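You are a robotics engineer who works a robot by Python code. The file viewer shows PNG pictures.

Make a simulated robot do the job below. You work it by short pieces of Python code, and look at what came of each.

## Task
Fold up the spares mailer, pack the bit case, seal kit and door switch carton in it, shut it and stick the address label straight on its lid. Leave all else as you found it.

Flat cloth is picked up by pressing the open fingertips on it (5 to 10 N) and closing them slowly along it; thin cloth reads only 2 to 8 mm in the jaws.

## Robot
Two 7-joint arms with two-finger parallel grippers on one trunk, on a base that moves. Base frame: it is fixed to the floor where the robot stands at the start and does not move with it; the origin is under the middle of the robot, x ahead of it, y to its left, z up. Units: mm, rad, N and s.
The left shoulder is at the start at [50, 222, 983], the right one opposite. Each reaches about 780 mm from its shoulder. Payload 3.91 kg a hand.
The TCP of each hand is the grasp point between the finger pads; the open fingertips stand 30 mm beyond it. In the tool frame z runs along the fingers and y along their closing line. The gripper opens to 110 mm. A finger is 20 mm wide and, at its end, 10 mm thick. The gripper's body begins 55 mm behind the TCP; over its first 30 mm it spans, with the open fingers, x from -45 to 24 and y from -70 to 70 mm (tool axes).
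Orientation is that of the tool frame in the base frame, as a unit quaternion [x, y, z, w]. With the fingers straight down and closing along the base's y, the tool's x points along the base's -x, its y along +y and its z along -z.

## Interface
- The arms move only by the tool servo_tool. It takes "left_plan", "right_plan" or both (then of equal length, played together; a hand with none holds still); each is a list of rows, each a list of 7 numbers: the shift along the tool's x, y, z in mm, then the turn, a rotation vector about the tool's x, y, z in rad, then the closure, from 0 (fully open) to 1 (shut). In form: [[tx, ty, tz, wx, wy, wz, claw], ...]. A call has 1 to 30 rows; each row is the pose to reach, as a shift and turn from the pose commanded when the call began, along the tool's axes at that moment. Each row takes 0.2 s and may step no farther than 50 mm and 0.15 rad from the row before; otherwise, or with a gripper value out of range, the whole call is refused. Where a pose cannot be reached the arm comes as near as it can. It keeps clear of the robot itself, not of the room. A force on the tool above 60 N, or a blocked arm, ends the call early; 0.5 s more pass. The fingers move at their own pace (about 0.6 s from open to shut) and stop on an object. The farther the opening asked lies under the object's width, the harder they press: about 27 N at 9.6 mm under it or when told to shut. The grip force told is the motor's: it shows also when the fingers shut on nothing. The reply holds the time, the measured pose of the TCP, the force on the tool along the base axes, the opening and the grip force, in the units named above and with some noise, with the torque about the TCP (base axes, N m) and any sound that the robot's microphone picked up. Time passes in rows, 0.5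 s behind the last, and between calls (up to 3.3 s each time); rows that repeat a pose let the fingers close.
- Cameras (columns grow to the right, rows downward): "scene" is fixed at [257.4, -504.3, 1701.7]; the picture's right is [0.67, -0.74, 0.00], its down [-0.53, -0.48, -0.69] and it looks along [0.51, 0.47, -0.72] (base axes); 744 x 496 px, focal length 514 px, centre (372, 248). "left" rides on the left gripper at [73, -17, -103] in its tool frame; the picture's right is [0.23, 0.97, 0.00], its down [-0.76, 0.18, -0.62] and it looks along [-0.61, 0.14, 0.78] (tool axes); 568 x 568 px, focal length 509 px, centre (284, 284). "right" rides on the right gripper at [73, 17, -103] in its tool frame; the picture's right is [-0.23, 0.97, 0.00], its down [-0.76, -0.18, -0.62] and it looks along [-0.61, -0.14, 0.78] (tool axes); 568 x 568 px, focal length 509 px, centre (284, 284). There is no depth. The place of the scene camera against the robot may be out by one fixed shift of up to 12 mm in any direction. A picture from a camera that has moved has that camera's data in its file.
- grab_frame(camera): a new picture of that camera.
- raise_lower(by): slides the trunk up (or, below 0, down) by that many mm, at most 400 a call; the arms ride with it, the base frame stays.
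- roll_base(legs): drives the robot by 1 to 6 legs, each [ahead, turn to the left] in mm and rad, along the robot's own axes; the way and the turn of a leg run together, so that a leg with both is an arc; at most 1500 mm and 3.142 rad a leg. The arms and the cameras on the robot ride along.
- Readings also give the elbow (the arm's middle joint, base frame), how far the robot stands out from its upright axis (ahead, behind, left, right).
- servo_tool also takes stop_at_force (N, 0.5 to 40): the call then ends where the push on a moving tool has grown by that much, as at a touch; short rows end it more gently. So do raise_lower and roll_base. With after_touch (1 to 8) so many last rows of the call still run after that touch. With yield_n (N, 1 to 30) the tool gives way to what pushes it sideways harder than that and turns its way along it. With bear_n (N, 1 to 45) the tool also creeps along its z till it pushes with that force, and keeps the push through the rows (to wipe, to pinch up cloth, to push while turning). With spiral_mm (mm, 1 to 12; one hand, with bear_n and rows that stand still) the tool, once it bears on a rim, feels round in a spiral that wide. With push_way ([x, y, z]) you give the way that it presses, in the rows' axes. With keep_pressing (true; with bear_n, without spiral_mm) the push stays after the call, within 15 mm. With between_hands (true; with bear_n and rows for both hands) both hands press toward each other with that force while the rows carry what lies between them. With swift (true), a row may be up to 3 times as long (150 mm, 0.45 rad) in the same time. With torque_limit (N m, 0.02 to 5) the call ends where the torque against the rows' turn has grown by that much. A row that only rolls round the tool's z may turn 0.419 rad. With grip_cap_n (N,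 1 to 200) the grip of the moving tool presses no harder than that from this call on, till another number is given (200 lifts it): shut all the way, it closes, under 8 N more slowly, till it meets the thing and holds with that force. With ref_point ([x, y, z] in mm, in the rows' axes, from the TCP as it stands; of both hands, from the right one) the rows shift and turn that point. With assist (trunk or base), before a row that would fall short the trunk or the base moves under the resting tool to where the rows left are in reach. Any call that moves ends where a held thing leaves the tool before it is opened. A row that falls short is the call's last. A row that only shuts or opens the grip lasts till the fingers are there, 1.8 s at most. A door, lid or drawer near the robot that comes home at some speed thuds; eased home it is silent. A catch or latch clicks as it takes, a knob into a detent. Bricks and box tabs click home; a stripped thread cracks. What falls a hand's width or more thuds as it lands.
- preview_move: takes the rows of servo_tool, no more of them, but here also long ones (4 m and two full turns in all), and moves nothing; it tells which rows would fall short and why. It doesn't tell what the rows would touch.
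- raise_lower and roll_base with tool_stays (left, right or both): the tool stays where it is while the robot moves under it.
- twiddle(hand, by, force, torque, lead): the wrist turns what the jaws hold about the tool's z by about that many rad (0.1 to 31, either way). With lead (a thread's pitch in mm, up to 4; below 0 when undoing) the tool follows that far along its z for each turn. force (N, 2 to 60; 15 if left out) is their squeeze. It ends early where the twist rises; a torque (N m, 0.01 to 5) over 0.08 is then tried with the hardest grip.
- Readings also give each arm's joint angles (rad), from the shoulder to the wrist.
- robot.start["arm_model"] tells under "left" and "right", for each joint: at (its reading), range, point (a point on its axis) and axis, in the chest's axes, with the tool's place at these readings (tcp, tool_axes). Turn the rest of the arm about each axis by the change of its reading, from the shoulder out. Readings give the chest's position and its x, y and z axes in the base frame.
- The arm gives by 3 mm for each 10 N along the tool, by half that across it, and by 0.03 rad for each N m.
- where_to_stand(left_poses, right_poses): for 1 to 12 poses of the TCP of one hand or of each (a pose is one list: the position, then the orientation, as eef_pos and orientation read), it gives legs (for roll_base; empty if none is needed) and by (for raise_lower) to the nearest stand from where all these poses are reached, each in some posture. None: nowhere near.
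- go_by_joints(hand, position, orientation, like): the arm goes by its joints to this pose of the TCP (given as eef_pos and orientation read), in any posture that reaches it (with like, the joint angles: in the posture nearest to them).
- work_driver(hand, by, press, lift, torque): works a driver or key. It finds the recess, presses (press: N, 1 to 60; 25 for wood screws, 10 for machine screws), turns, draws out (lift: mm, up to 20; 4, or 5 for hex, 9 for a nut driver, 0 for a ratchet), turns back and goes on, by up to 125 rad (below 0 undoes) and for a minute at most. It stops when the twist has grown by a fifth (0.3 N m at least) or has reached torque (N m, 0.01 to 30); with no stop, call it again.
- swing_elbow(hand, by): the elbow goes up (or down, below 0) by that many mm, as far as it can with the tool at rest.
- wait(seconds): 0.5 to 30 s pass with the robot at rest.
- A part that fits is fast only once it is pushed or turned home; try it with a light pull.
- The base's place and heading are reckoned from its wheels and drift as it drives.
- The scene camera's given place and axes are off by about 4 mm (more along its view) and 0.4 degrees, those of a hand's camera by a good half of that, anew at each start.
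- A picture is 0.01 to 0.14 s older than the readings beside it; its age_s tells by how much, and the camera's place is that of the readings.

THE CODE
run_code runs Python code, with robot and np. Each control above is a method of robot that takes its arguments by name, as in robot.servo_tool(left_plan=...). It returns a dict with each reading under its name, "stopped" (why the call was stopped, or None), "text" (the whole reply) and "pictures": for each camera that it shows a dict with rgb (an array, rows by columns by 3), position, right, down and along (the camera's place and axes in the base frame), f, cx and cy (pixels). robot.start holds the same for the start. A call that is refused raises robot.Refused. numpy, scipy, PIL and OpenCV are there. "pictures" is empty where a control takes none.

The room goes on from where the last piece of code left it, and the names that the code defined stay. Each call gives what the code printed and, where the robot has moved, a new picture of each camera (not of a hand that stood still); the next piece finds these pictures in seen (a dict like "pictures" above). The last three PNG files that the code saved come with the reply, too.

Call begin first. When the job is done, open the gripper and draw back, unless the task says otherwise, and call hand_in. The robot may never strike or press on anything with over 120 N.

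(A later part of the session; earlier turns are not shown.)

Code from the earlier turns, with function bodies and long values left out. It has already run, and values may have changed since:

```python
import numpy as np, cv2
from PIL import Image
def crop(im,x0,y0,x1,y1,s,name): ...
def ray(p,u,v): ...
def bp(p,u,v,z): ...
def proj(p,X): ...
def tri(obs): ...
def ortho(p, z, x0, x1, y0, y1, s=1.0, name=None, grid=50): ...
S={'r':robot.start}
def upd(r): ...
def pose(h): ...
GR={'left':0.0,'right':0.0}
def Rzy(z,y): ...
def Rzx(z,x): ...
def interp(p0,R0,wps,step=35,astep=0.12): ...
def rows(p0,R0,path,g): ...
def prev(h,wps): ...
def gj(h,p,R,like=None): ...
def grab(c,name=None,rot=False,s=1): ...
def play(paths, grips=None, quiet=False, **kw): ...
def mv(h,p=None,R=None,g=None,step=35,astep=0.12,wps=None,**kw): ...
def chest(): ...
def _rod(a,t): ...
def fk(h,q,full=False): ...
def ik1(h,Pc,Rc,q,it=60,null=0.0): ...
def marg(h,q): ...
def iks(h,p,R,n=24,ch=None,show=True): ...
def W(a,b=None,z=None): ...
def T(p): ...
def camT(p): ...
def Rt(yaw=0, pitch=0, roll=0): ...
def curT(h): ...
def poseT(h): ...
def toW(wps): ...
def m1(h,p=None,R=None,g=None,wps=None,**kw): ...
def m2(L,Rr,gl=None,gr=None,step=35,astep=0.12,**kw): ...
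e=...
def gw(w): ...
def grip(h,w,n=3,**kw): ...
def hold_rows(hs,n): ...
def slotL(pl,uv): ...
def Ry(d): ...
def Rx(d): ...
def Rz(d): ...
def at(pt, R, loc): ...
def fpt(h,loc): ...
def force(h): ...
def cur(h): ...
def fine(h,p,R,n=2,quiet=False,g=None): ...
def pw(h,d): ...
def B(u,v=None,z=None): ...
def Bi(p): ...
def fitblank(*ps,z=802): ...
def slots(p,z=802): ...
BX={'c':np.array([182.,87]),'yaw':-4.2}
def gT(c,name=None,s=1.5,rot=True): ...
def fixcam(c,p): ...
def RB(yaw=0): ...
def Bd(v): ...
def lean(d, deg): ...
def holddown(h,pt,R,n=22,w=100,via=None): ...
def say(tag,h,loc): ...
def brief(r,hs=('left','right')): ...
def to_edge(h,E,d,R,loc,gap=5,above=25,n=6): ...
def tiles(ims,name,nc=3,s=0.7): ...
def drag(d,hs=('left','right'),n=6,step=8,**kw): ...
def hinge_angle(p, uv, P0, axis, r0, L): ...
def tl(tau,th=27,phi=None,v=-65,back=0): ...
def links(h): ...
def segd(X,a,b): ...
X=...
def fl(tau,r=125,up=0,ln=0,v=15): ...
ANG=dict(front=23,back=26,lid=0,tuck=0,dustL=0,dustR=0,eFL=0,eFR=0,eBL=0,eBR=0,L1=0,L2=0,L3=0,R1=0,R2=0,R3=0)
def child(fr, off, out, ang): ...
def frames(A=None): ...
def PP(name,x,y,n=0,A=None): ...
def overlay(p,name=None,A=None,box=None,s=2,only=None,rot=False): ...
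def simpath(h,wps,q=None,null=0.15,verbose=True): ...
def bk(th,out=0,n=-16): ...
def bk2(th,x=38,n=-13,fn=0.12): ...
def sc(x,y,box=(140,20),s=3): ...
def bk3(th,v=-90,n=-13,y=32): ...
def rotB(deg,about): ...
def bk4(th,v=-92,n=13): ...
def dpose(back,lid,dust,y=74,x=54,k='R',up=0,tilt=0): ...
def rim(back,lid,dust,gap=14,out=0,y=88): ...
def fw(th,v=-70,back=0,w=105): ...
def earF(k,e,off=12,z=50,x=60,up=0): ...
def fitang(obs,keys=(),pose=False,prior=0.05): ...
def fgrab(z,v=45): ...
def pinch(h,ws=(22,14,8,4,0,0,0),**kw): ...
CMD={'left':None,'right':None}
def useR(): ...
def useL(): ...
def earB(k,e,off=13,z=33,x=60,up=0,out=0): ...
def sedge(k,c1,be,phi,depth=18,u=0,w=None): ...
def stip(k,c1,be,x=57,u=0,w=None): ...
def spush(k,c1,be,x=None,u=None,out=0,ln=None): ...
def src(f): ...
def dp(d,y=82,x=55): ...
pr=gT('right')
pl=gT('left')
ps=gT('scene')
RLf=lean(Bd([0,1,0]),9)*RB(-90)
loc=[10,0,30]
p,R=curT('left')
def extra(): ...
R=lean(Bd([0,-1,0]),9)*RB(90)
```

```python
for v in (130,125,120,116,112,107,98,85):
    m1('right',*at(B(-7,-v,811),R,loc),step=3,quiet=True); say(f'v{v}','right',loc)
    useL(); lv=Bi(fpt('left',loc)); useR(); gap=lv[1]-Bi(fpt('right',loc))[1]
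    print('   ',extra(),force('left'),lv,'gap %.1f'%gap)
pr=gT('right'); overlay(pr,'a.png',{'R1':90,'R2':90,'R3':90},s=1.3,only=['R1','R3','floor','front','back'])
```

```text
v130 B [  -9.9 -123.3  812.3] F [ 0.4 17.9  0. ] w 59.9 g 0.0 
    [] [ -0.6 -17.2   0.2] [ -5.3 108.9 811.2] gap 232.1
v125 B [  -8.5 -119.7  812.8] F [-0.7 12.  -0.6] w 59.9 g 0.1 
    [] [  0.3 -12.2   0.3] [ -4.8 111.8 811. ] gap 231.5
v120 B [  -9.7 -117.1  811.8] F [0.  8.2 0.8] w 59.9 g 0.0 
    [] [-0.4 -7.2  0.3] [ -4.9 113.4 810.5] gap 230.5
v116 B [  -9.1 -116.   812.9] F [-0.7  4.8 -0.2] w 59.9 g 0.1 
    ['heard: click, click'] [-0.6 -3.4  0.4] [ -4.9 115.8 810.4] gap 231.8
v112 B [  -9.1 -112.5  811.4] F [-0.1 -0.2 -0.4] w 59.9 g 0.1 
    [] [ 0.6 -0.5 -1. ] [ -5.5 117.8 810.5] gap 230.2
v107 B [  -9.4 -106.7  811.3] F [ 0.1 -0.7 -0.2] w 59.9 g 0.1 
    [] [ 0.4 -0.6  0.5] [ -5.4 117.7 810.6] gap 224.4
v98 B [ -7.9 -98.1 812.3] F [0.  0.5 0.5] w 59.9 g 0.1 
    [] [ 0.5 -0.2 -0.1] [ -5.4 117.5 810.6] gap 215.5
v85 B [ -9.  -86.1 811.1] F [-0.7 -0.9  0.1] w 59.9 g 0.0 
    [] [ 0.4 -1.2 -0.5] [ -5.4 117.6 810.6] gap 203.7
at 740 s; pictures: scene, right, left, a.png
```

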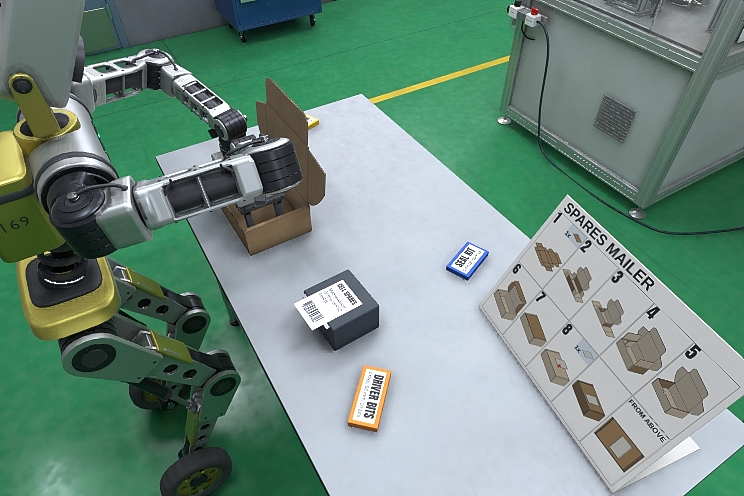

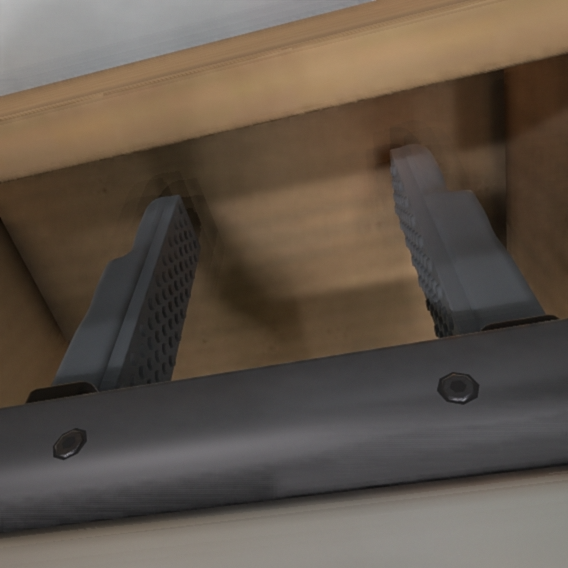

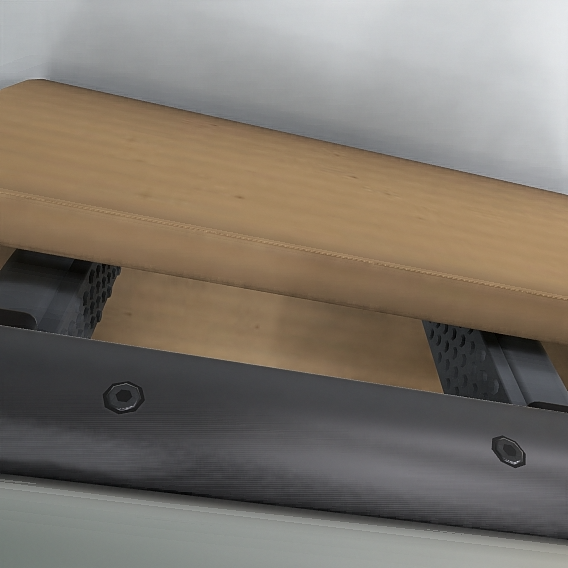

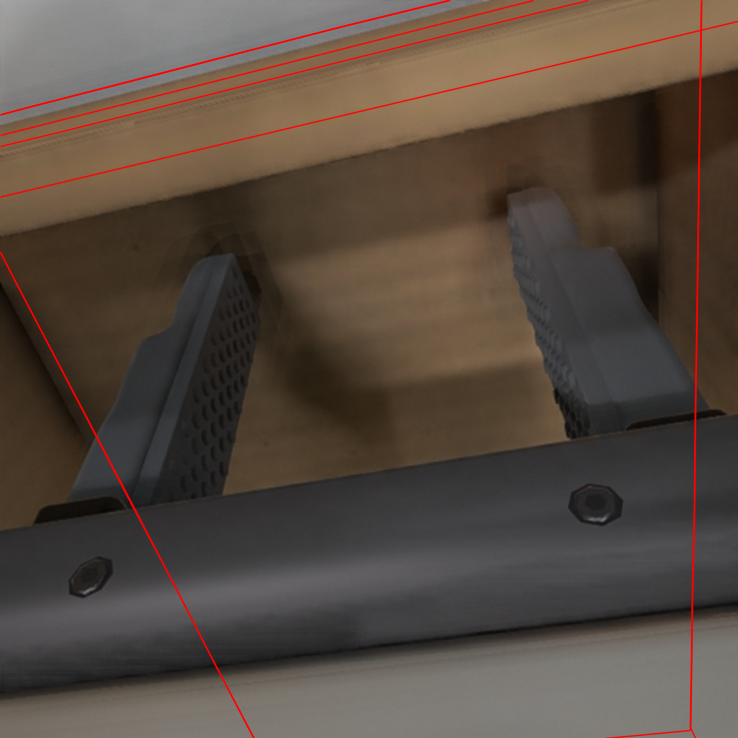

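```python
ANG.update({'R1':90,'R2':90,'R3':90,'back':89,'front':89,'lid':-5})
useL()
Lw=[at(B(-8,85,820),RB(-90),[0,0,30]),at(B(-12,85,905),RB(-90),[0,0,30]),at(B(-30,150,960),RB(-90),[0,0,30])]
useR()
Rw=[at(B(-8,-80,820),RB(90),[0,0,30]),at(B(-12,-85,905),RB(90),[0,0,30]),at(B(-30,-150,960),RB(90),[0,0,30])]
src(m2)
m2(Lw,Rw,gw(100),gw(100))
pr=gT('right'); overlay(pr,'a.png',s=1.3,only=['R1','R3','L1','L3','floor','front','back'])
useL(); pl=gT('left'); overlay(pl,'b.png',s=1.3,only=['R1','R3','L1','L3','floor','front','back']); useR()
ps=gT('scene'); crop(ps['rgb'],170,60,370,280,5,'c.png')
```

```text
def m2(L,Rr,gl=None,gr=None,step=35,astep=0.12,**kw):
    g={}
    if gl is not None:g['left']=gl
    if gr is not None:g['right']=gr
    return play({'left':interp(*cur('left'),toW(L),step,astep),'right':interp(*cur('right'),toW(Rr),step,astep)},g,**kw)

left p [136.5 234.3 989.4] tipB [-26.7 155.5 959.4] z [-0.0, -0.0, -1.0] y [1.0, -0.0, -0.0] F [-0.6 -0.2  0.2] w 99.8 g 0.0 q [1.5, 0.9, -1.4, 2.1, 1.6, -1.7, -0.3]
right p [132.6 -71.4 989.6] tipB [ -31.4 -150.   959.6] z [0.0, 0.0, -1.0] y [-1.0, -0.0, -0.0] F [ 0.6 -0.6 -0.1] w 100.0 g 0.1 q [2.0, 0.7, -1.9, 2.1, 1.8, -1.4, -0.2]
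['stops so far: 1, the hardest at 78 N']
at 742 s; pictures: scene, right, left, a.png, b.png, c.png
```

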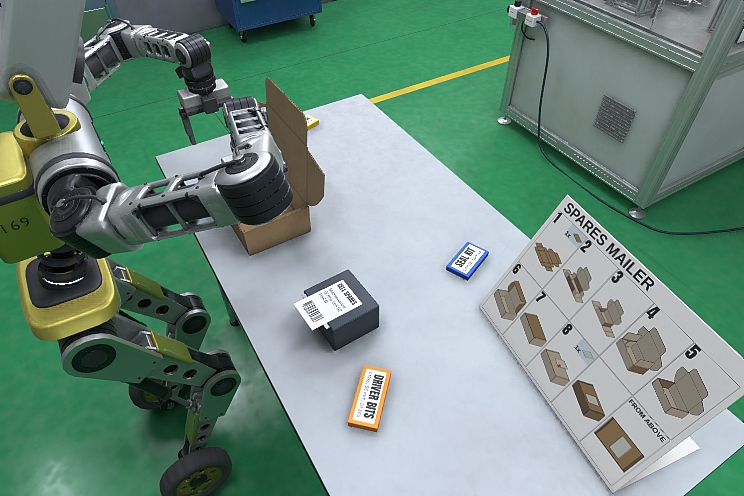

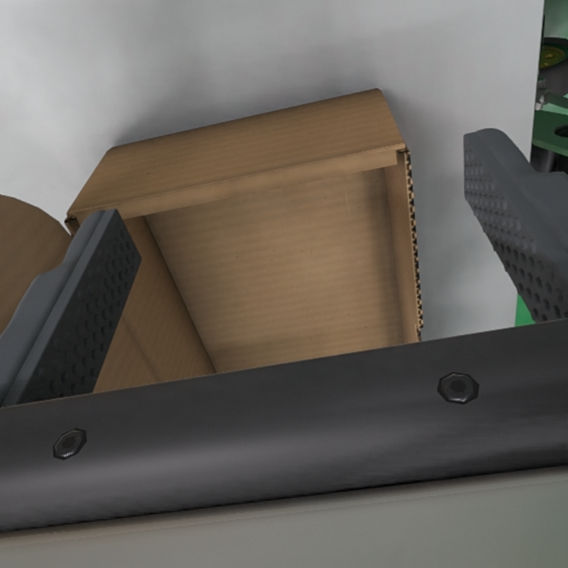

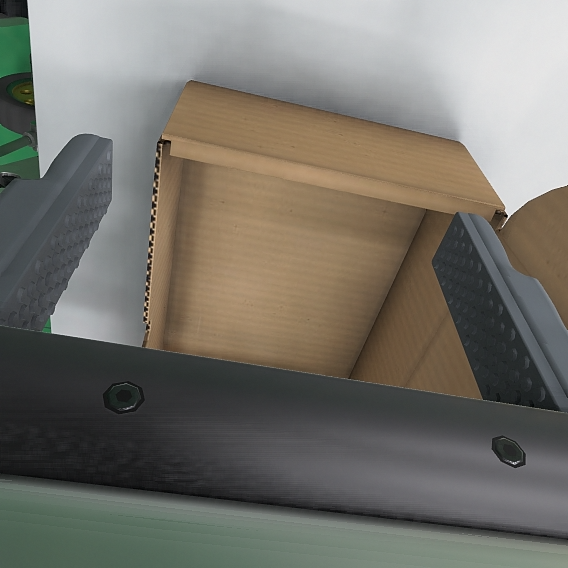

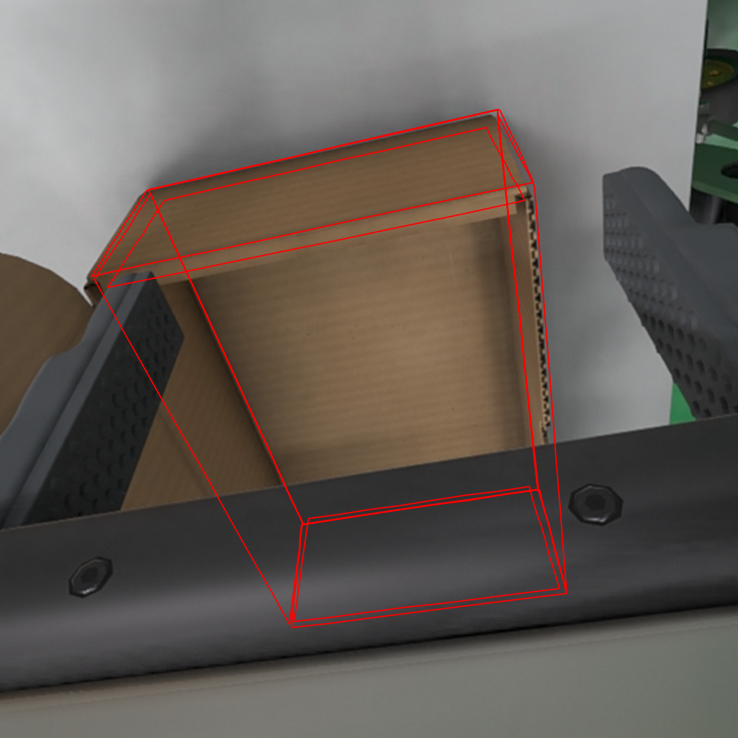

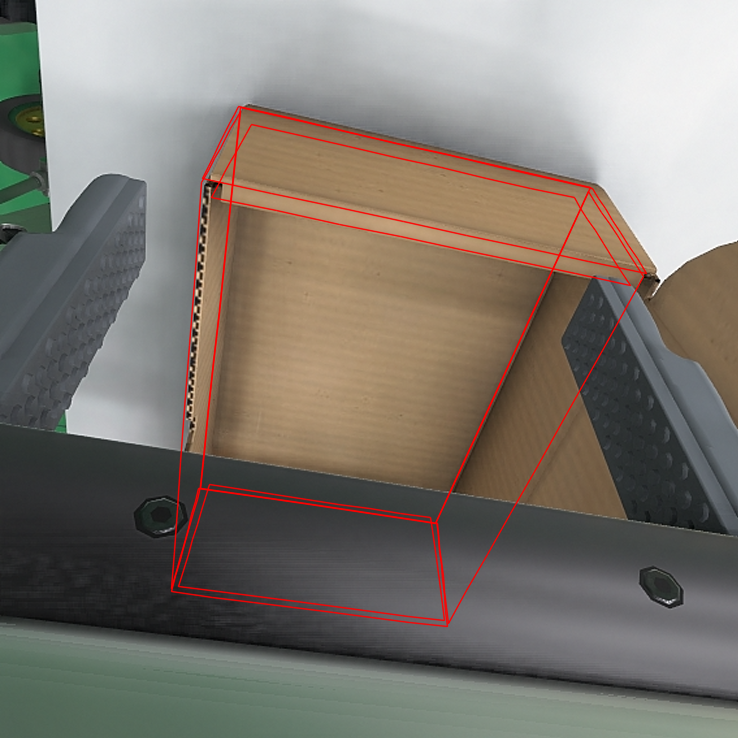

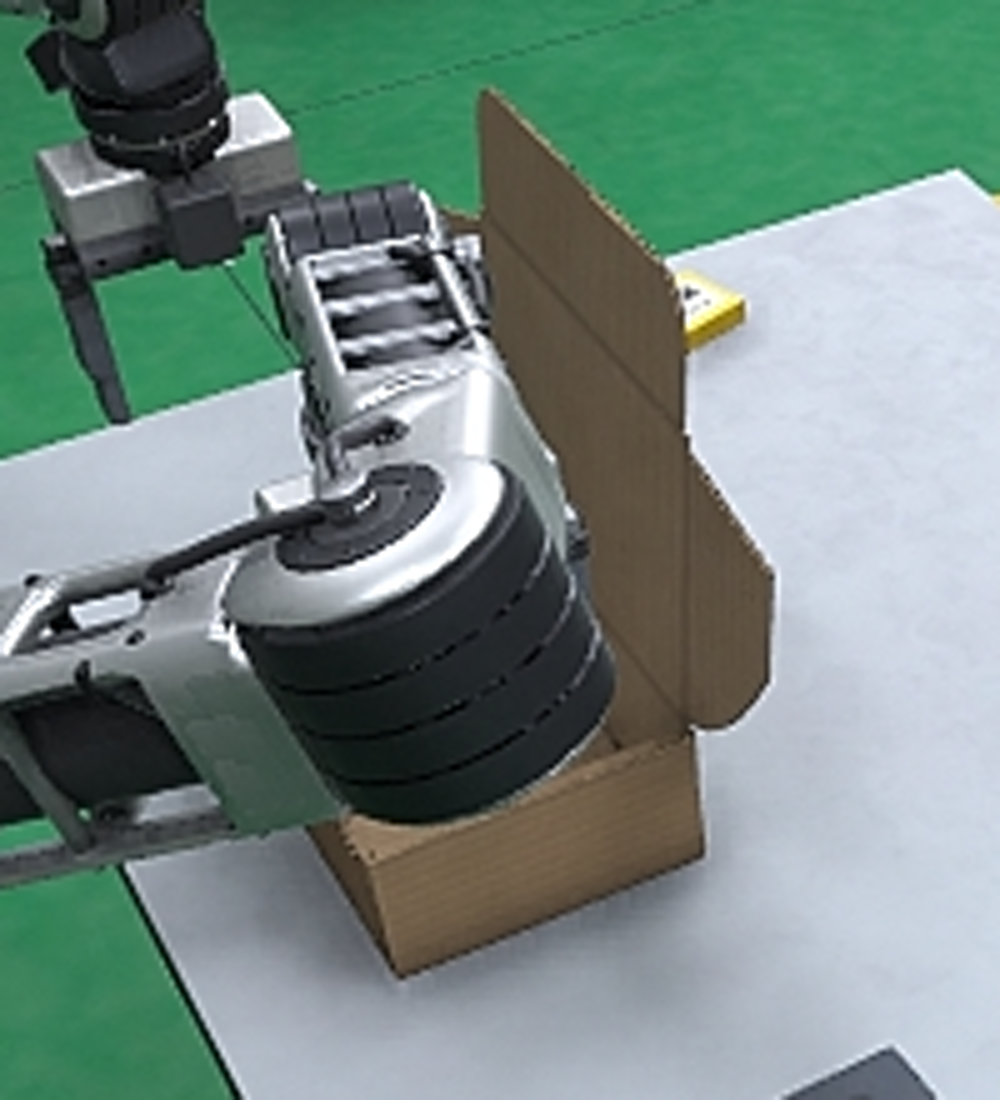

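```python
useL(); BX['c']=BX['c']+[2.5,1]
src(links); print(links('left')); print(links('right'))
Lw=[at([170,360,990],Rt(-45),[0,0,30]),at([310,400,950],Rt(0,18),[0,0,30])]
Rw=[at([150,-200,1010],Rt(45),[0,0,30]),at([370,-280,980],Rt(-5,30),[0,0,30])]
simpath('left',Lw); simpath('right',Rw)
```

```text
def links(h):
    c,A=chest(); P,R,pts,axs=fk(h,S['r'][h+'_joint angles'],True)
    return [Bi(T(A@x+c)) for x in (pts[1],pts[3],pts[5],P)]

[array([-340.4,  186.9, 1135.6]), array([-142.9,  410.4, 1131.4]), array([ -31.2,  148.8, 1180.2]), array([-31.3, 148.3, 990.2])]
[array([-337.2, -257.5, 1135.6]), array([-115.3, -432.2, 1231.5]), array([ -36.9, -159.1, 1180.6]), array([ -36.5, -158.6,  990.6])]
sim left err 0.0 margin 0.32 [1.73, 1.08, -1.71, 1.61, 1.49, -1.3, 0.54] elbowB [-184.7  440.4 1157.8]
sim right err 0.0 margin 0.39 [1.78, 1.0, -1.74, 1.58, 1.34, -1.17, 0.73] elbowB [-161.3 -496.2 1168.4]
at 742 s; pictures: none, as the robot has not moved
```

```python
m2(Lw,Rw,gw(110),gw(110))
pl1=gT('left'); pr1=gT('right')
ortho(pl1,818,360,560,310,510,s=4,name='a.png',grid=20); ortho(pr1,816,440,640,-420,-220,s=4,name='b.png',grid=20);
```

```text
left p [301.2 397.4 978.7] tipB [143.3 311.3 950.2] z [0.31, 0.0, -0.95] y [0.0, 1.0, 0.0] F [-0.2 -0.3  0. ] w 109.8 g 0.1 q [1.5, 1.1, -1.4, 1.6, 1.4, -1.4, 0.5]
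right p [ 354.3 -278.4 1006.8] tipB [ 200.1 -366.1  980.8] z [0.5, -0.04, -0.87] y [0.09, 1.0, -0.0] F [ 0.5 -0.5  0.1] w 110.1 g 0.1 q [2.0, 1.0, -2.0, 1.6, 1.4, -1.0, 0.8]
['stops so far: 1, the hardest at 78 N']
at 747 s; pictures: scene, right, left, a.png, b.png
```

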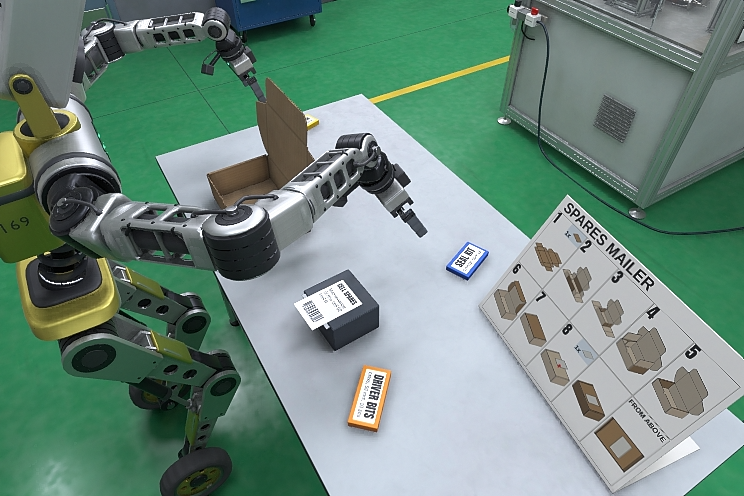

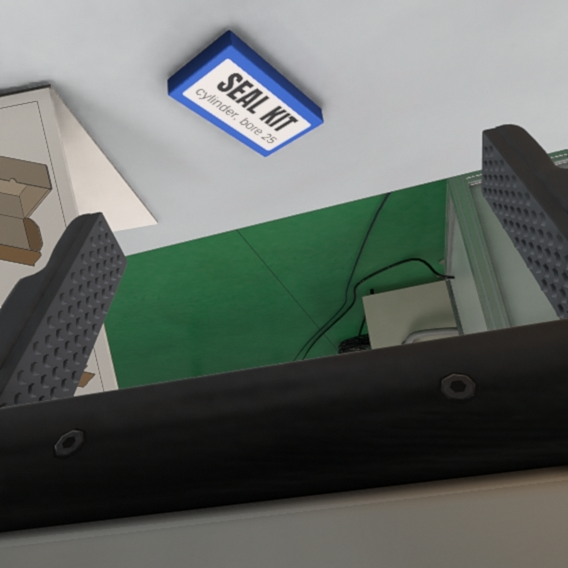

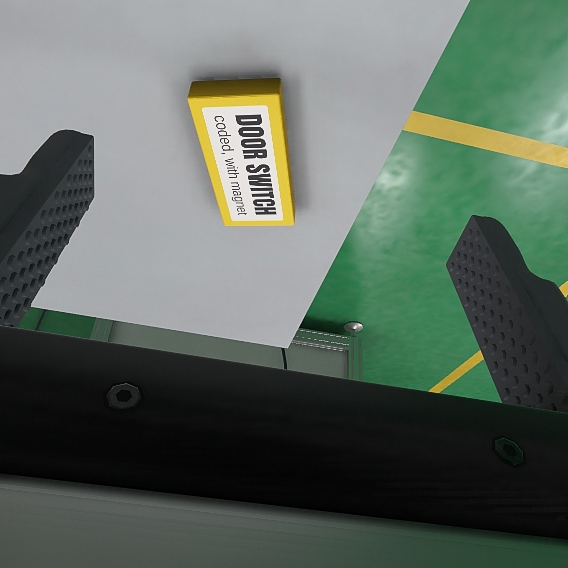

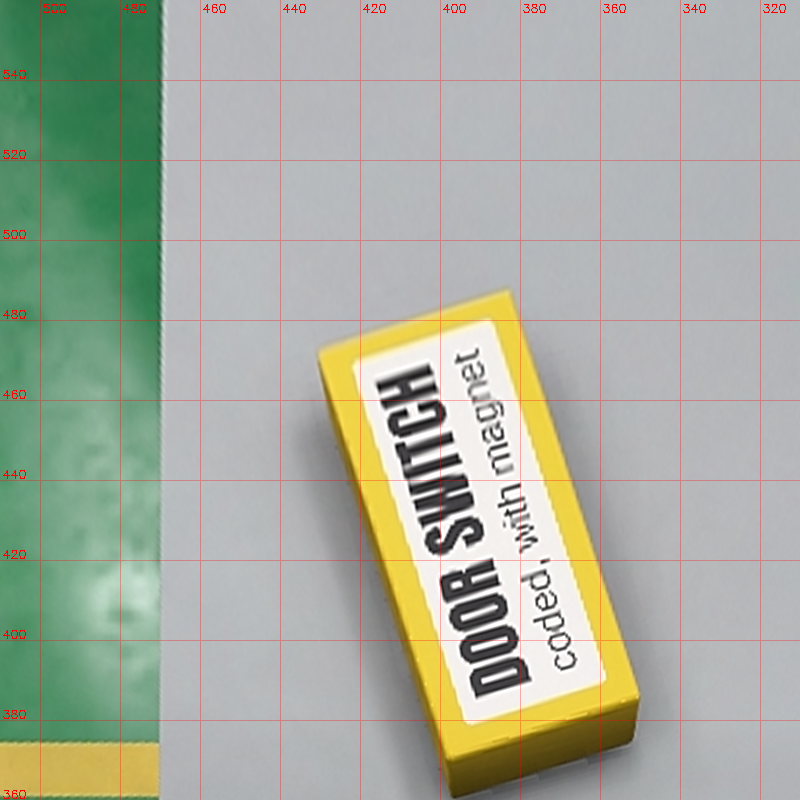

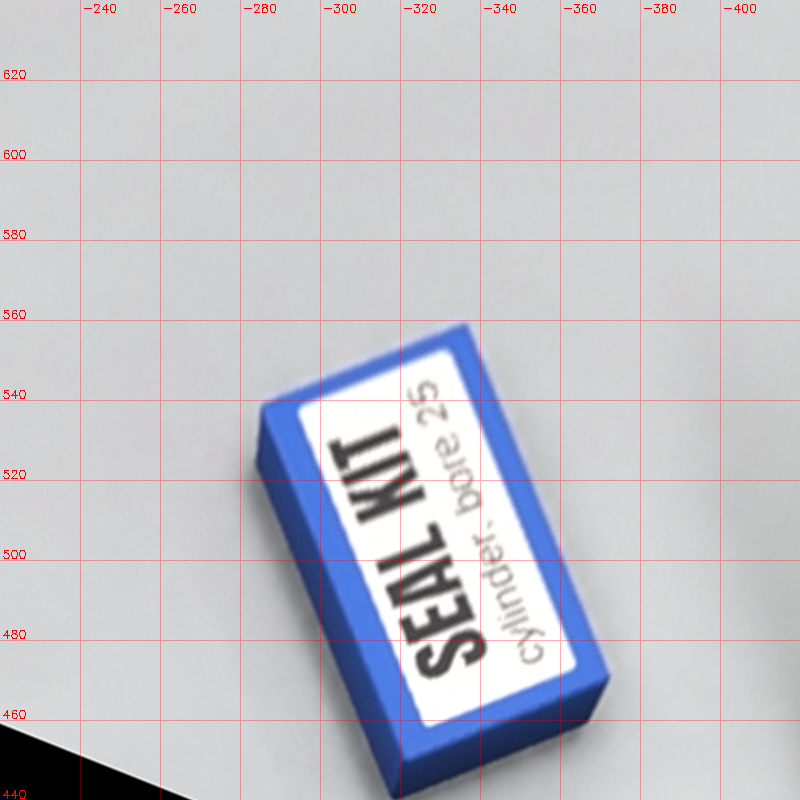

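```python
TIP=[0,0,30]
def rectov(p,c,yaw,L,Wd,z,name,s=1.5):
    e=np.array([np.cos(np.radians(yaw)),np.sin(np.radians(yaw))]); n=np.array([-e[1],e[0]])
    X=np.array([np.r_[np.array(c)+e*L/2*i+n*Wd/2*j,z] for i,j in((1,1),(1,-1),(-1,-1),(-1,1))])
    im=cv2.resize(np.ascontiguousarray(p['rgb']),None,fx=s,fy=s,interpolation=cv2.INTER_CUBIC)
    cv2.polylines(im,[((proj(p,X)+.5)*s).astype(np.int32)],True,(255,0,0),1,cv2.LINE_AA); Image.fromarray(im).save(name)
cD=np.array([430,390.8]); yD=17.6; RDs=Rt(yD,22)
wps=[at(np.r_[cD-[14,4.5],860],RDs,TIP)]
simpath('left',wps+[at(np.r_[cD,805],RDs,TIP)])
m1('left',wps=wps,g=gw(80),step=20)
pl=gT('left'); ortho(pl,815,360,500,320,460,s=6,name='a.png',grid=10); rectov(pl,cD,yD,106,50,815,'b.png')
```

```text
sim left err 0.0 margin 0.65 [1.29, 0.59, -1.47, 0.88, 1.19, -1.07, 0.67] elbowB [ -92.3  339.1 1066.7]
left p [406.5 380.2 889.3] tipB [249.9 297.  861.4] z [0.35, 0.11, -0.93] y [-0.3, 0.95, -0.0] F [ 0.4 -0.2 -0.2] w 79.7 g 0.0 q [1.4, 0.7, -1.4, 1.1, 1.2, -1.2, 0.7]
['stops so far: 1, the hardest at 78 N']
at 748 s; pictures: scene, left, a.png, b.png
```

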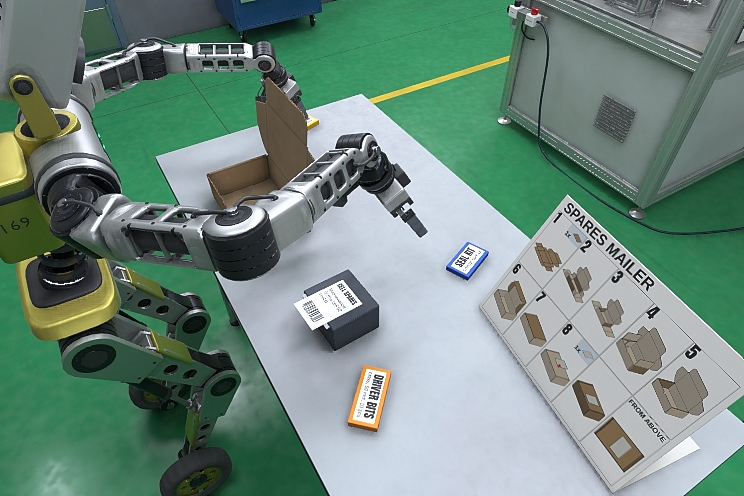

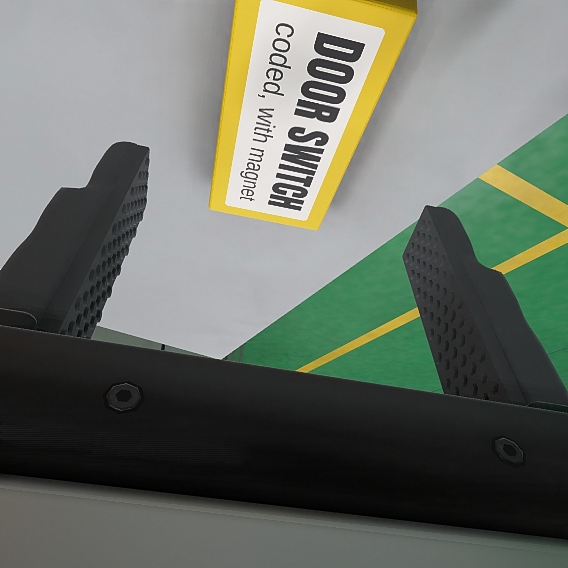

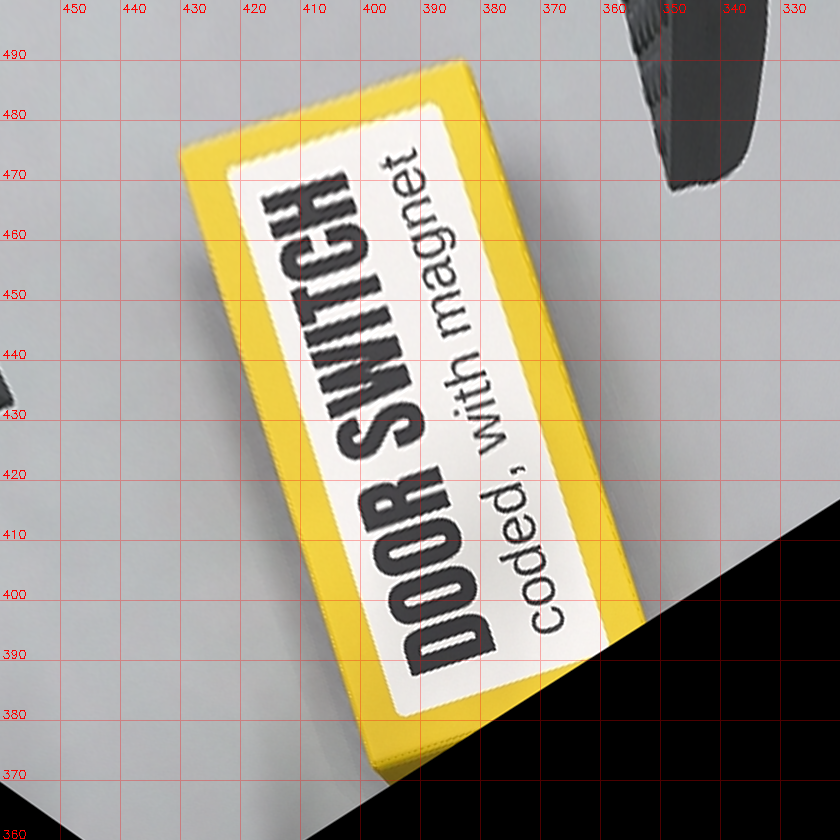

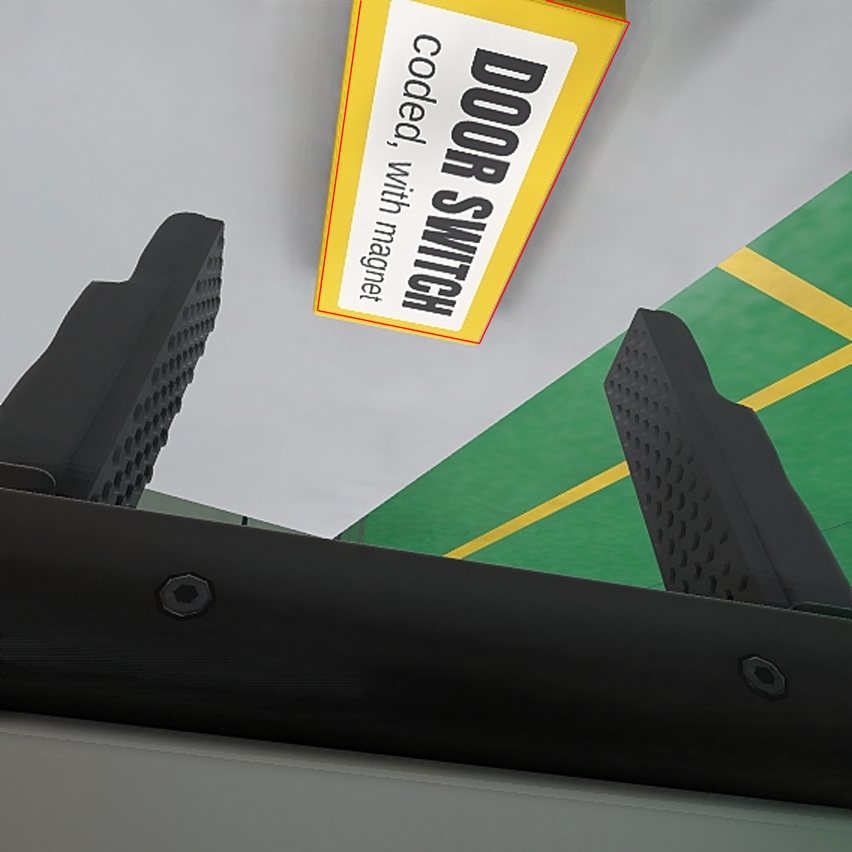

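```python
def touchdown(h,c,R,z0=812,ztab=800,up=1.5):
    tipz=10*abs(R.apply([1,0,0])[2])
    m1(h,*at(np.r_[c,z0+tipz],R,TIP),step=12,quiet=True)
    fine(h,*at(np.r_[c,ztab+6+tipz],R,TIP),quiet=True)
    path=interp(*cur(h),toW([at(np.r_[c,ztab-5+tipz],R,TIP)]),1.5)
    upd(robot.servo_tool(**{h+'_plan':rows(*cur(h),path,GR[h])},stop_at_force=2.5)); CMD[h]=None
    z=fpt(h,TIP)[2]; print('touch',fpt(h,TIP),force(h),bool(S['r']['stopped']))
    m1(h,*at(np.r_[c,z+up],R,TIP),step=3,quiet=True)
def close_on(h,w,under=6):
    ws=[w+14,w+9,w+5,w+2,w-1,w-3,w-under,w-under]
    p,R=cur(h); play({h:[(p,R)]*len(ws)},{h:[gw(x) for x in ws]},quiet=True); print('grip',S['r'][h+'_width'],S['r'][h+'_finger_force'],force(h))
cD=np.array([431,390.5])
touchdown('left',cD,RDs); close_on('left',50)
p,R=curT('left'); m1('left',wps=[(p+[0,0,8],R),(p+[-5,0,45],R)],step=8)
```

```text
touch [430.2 390.7 804.3] [-1.5 -0.2  0.8] True
grip 51.1 21.1 [-0.   0.7  0.6]
left p [416.6 387.7 876.9] tipB [260.  304.5 849. ] z [0.35, 0.11, -0.93] y [-0.3, 0.95, 0.0] F [ 0.   0.2 -0.3] w 51.1 g 20.7 q [1.3, 0.6, -1.4, 1.0, 1.2, -1.2, 0.7]
['stops so far: 1, the hardest at 78 N']
at 758 s; pictures: scene, left
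```

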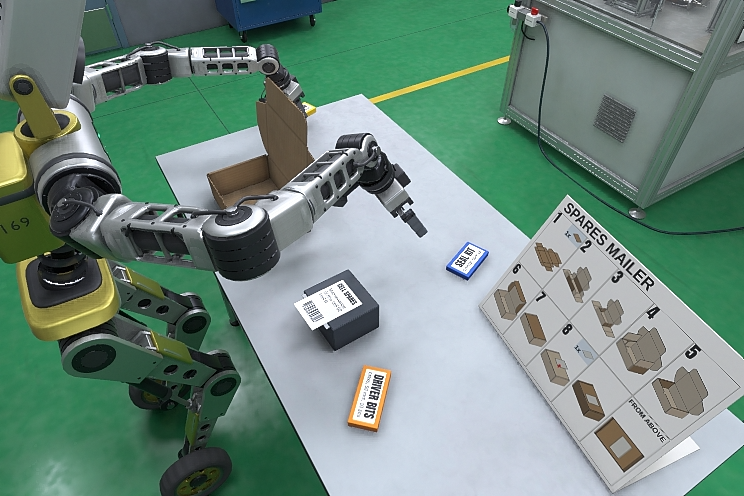

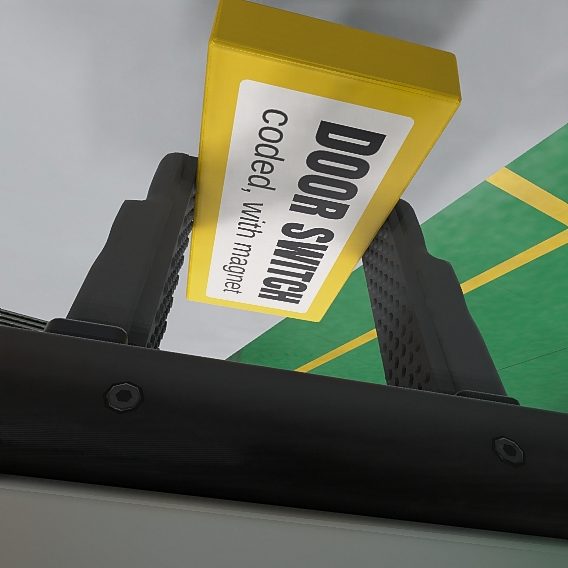

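```python
def setdown(h,c,R,z,zfast=6,force_n=3,open_w=None):
    # z: tip height at which the item should touch
    m1(h,*at(np.r_[c,z+14],R,TIP),step=15,quiet=True)
    fine(h,*at(np.r_[c,z+zfast],R,TIP),quiet=True)
    path=interp(*cur(h),toW([at(np.r_[c,z-4],R,TIP)]),1.5)
    upd(robot.servo_tool(**{h+'_plan':rows(*cur(h),path,GR[h])},stop_at_force=force_n)); CMD[h]=None
    print('set',fpt(h,TIP),force(h),bool(S['r']['stopped']),extra()[:1])
    if open_w:
        w=S['r'][h+'_width']; ws=[w-3,w,w+3,min(open_w,w+7),open_w,open_w]
        p,R=cur(h); play({h:[(p,R)]*len(ws)},{h:[gw(x) for x in ws]},quiet=True); print('open',S['r'][h+'_width'],force(h))
c2=np.array([230,385]); R2=Rt(0,22)
m1('left',wps=[at([330,392,850],Rt(8,22),TIP),at(np.r_[c2,840],R2,TIP)],step=20,quiet=True)
setdown('left',c2,R2,805.8,open_w=76)
m1('left',wps=[at(np.r_[c2,815],Rt(0,18),TIP),at(np.r_[c2-[3,0],850],Rt(0),TIP)],step=15)
pl=gT('left'); rectov(pl,c2,0,106,51,815,'b.png')
```

```text
set [229.9 385.6 805.4] [-0.  -0.2 -0.2] True ["stopped in row 7 (left hand): the force on the tool changed by as much as was asked; the commanded pose now lies on the row's line, as far along as the tool got"]
open 75.9 [-0.4  1.1 -0.6]
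left p [228.1 385.5 879.9] tipB [ 60.7 299.5 849.9] z [-0.0, -0.0, -1.0] y [-0.01, 1.0, -0.0] F [ 0.8 -0.1  0.3] w 75.9 g 0.1 q [1.3, 1.1, -1.4, 1.7, 1.4, -1.5, 0.6]
['stops so far: 1, the hardest at 78 N']
at 768 s; pictures: scene, left, b.png
```

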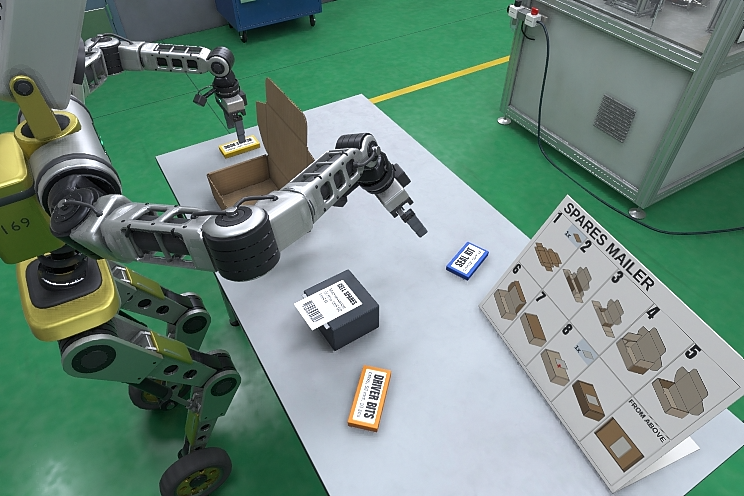

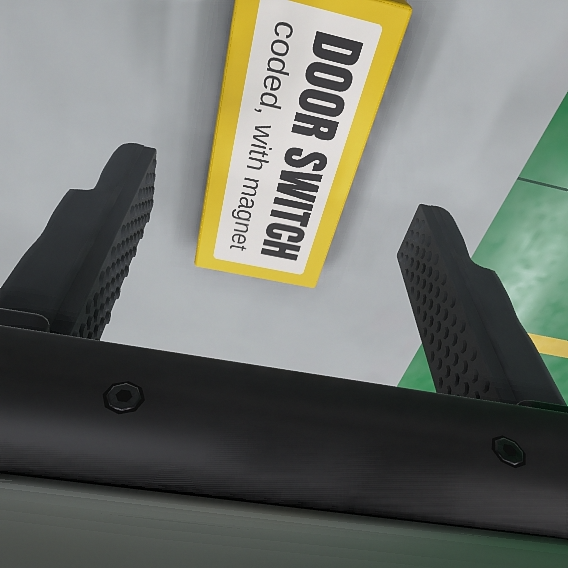

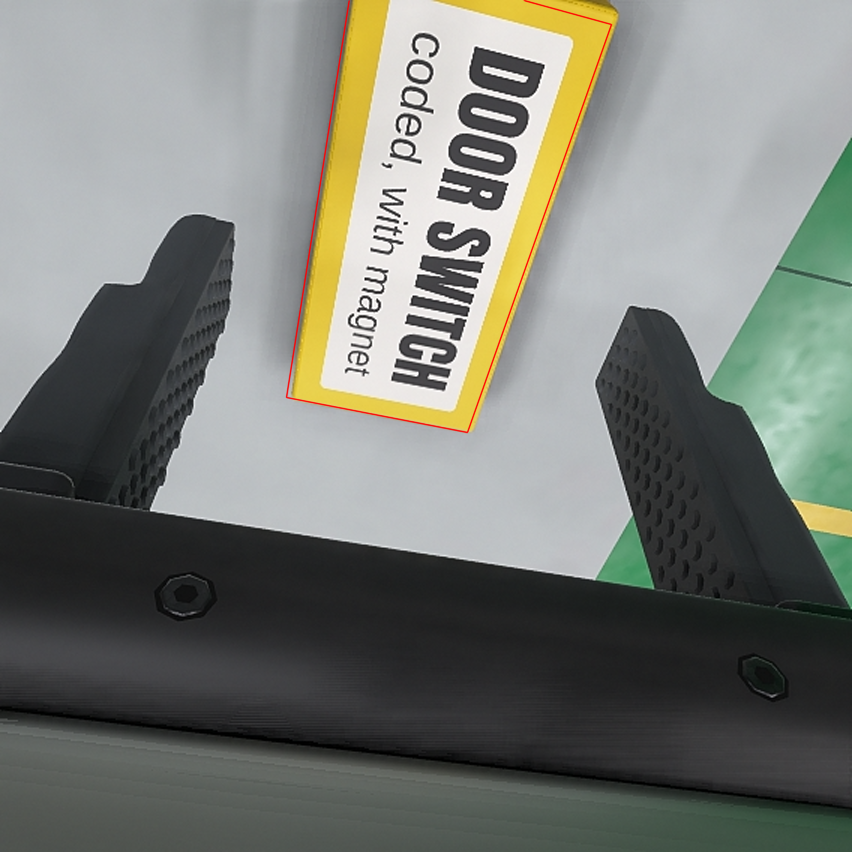

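```python
ps=gT('scene')
X=np.array([bp(ps,u,819) for u in ((362.5,365),(391,370.5),(378,429),(348,423))]); print(X, X.mean(0), np.degrees(np.arctan2(*(X[0]+X[1]-X[2]-X[3])[1::-1])))
cB=X.mean(0)[:2]; yB=np.degrees(np.arctan2(*(X[0]+X[1]-X[2]-X[3])[1::-1])); RBc=Rt(yB)
e=np.array([np.cos(np.radians(yB)),np.sin(np.radians(yB))])
Rw=[at([210,-330,985],Rt(20,10),TIP),at(np.r_[cB-e*10,950],RBc,TIP),at(np.r_[cB-e*15,870],RBc,TIP)]
simpath('right',Rw)
m2([at([200,400,930],Rt(0),TIP)],Rw,gw(80),gw(84),step=30)
pr=gT('right'); rectov(pr,cB,yB,115,55,819,'b.png'); ortho(pr,819,cB[0]-80,cB[0]+80,cB[1]-80,cB[1]+80,s=5,name='a.png',grid=10);
```

```text
Traceback (most recent call last):
  File "code126", line 2, in <module>
    X=np.array([bp(ps,u,819) for u in ((362.5,365),(391,370.5),(378,429),(348,423))]); print(X, X.mean(0), np.degrees(np.arctan2(*(X[0]+X[1]-X[2]-X[3])[1::-1])))
                ~~^^^^^^^^^^
TypeError: bp() missing 1 required positional argument: 'z'
at 768 s; pictures: none, as the robot has not moved
```

```python
X=np.array([bp(ps,*u,819) for u in ((362.5,365),(391,370.5),(378,429),(348,423))]); print(X, X.mean(0), np.degrees(np.arctan2(*(X[0]+X[1]-X[2]-X[3])[1::-1])))
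cB=X.mean(0)[:2]; yB=np.degrees(np.arctan2(*(X[0]+X[1]-X[2]-X[3])[1::-1])); RBc=Rt(yB)
assert np.linalg.norm(cB-[136,-510])<25 and abs(yB-45)<12
e=np.array([np.cos(np.radians(yB)),np.sin(np.radians(yB))])
Rw=[at([210,-330,985],Rt(20,10),TIP),at(np.r_[cB-e*10,950],RBc,TIP),at(np.r_[cB-e*15,870],RBc,TIP)]
simpath('right',Rw)
m2([at([200,400,930],Rt(0),TIP)],Rw,gw(80),gw(84),step=30)
pr=gT('right'); rectov(pr,cB,yB,115,55,819,'b.png'); ortho(pr,819,cB[0]-80,cB[0]+80,cB[1]-80,cB[1]+80,s=5,name='a.png',grid=10);
```

```text
[[ 158.1 -450.5  819. ]
 [ 199.5 -489.2  819. ]
 [ 116.9 -577.   819. ]
 [  76.4 -539.9  819. ]] [ 137.7 -514.2  819. ] 47.18240717292993
sim right err 0.0 margin 0.31 [1.52, 1.59, -1.67, 1.46, 1.59, -1.43, -0.95] elbowB [-322.6 -554.4 1130.4]
left p [200.6 398.4 958.7] tipB [ 33.5 312.5 928.7] z [0.0, -0.0, -1.0] y [-0.01, 1.0, -0.0] F [-0.3  0.4  0.4] w 80.0 g 0.1 q [1.4, 1.2, -1.3, 1.8, 1.5, -1.7, 0.6]
right p [ 126.8 -524.8  899.3] tipB [ -42.9 -610.3  869.3] z [0.0, 0.0, -1.0] y [-0.73, 0.68, 0.0] F [-0.  -0.9  0.1] w 83.9 g 0.0 q [1.9, 1.6, -2.0, 1.5, 1.6, -1.4, -0.9]
['stops so far: 1, the hardest at 78 N']
at 772 s; pictures: scene, right, left, b.png, a.png
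```

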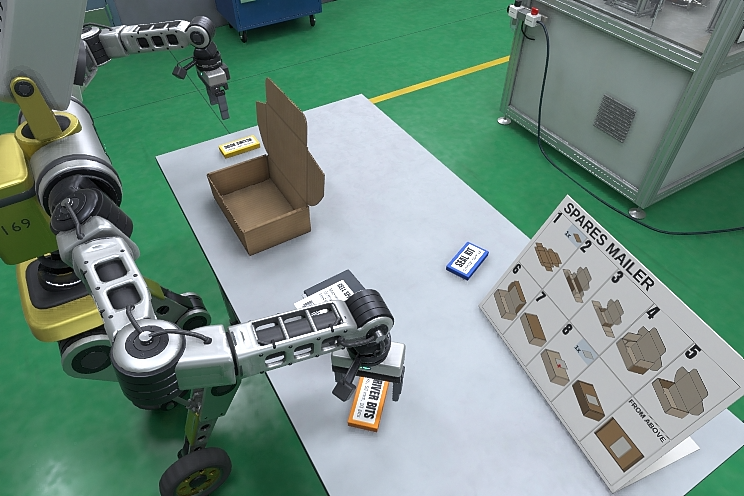

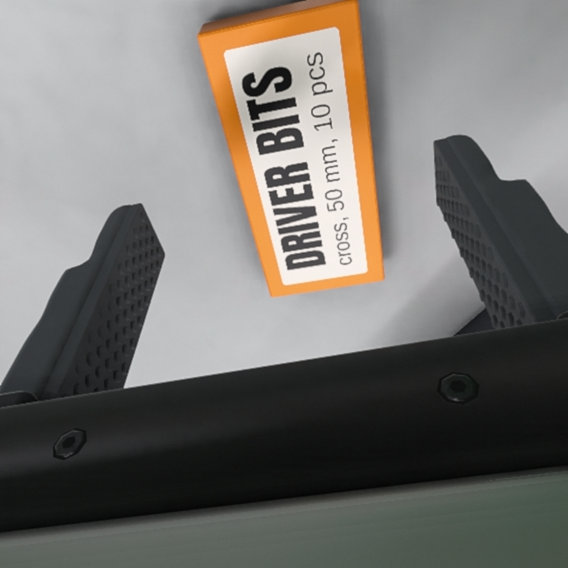

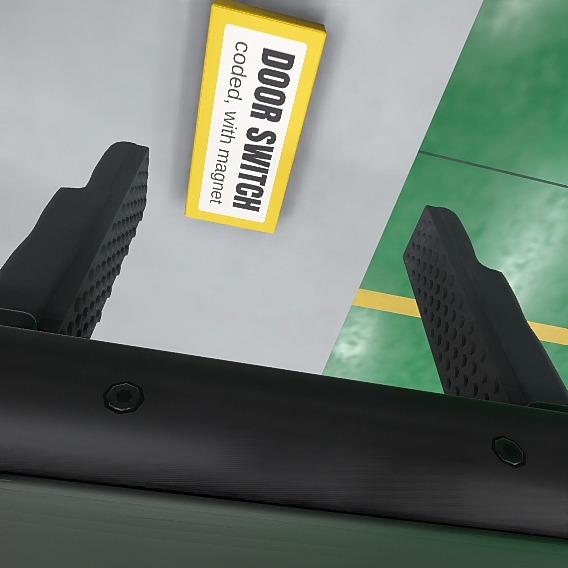

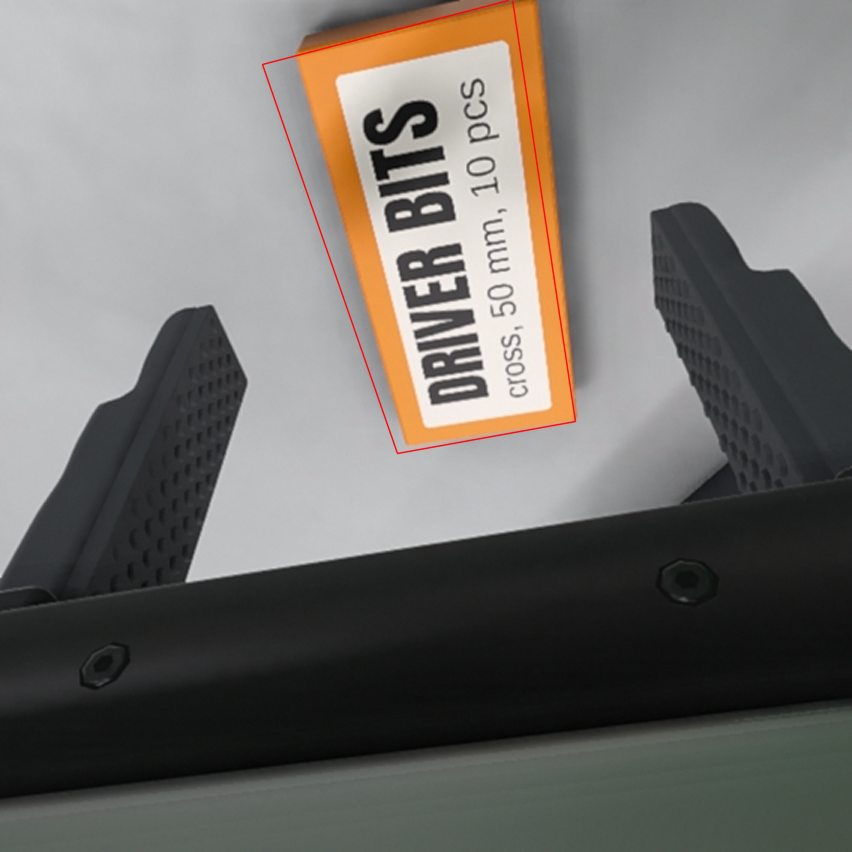

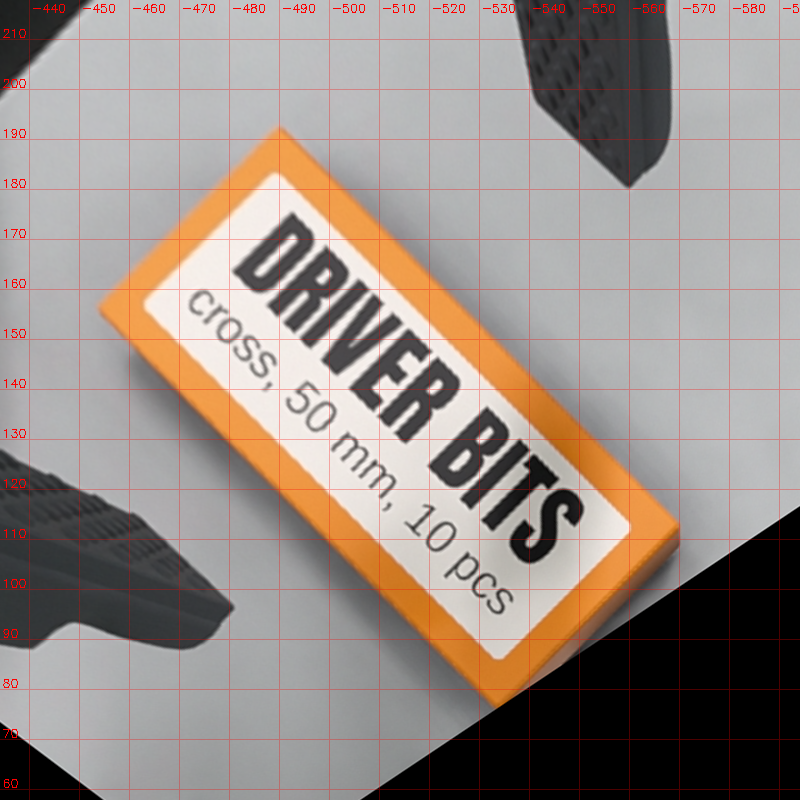

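```python
cB=np.array([136.3,-510.2]); RBc=Rt(45)
m1('right',*at(np.r_[cB,840],RBc,TIP),g=gw(78),step=15,quiet=True)
touchdown('right',cB,RBc,up=1.2); close_on('right',54.6,under=7)
zg=fpt('right',TIP)[2]
p,R=curT('right'); m1('right',wps=[(p+[0,0,8],R),(p+[0,0,60],R)],step=8)
print(zg)
```

```text
touch [ 137.2 -510.8  800.7] [-0.4 -0.7  0. ] True
grip 54.5 18.1 [-0.3  0.9 -1.1]
right p [ 135.1 -509.1  890.7] tipB [ -34.8 -594.8  860.7] z [-0.0, -0.0, -1.0] y [-0.71, 0.7, -0.0] F [ 1.2 -0.7 -1.7] w 54.5 g 18.0 q [1.8, 1.6, -2.0, 1.5, 1.6, -1.4, -0.9]
['stops so far: 1, the hardest at 78 N']
799.8001201215632
at 783 s; pictures: scene, right
```

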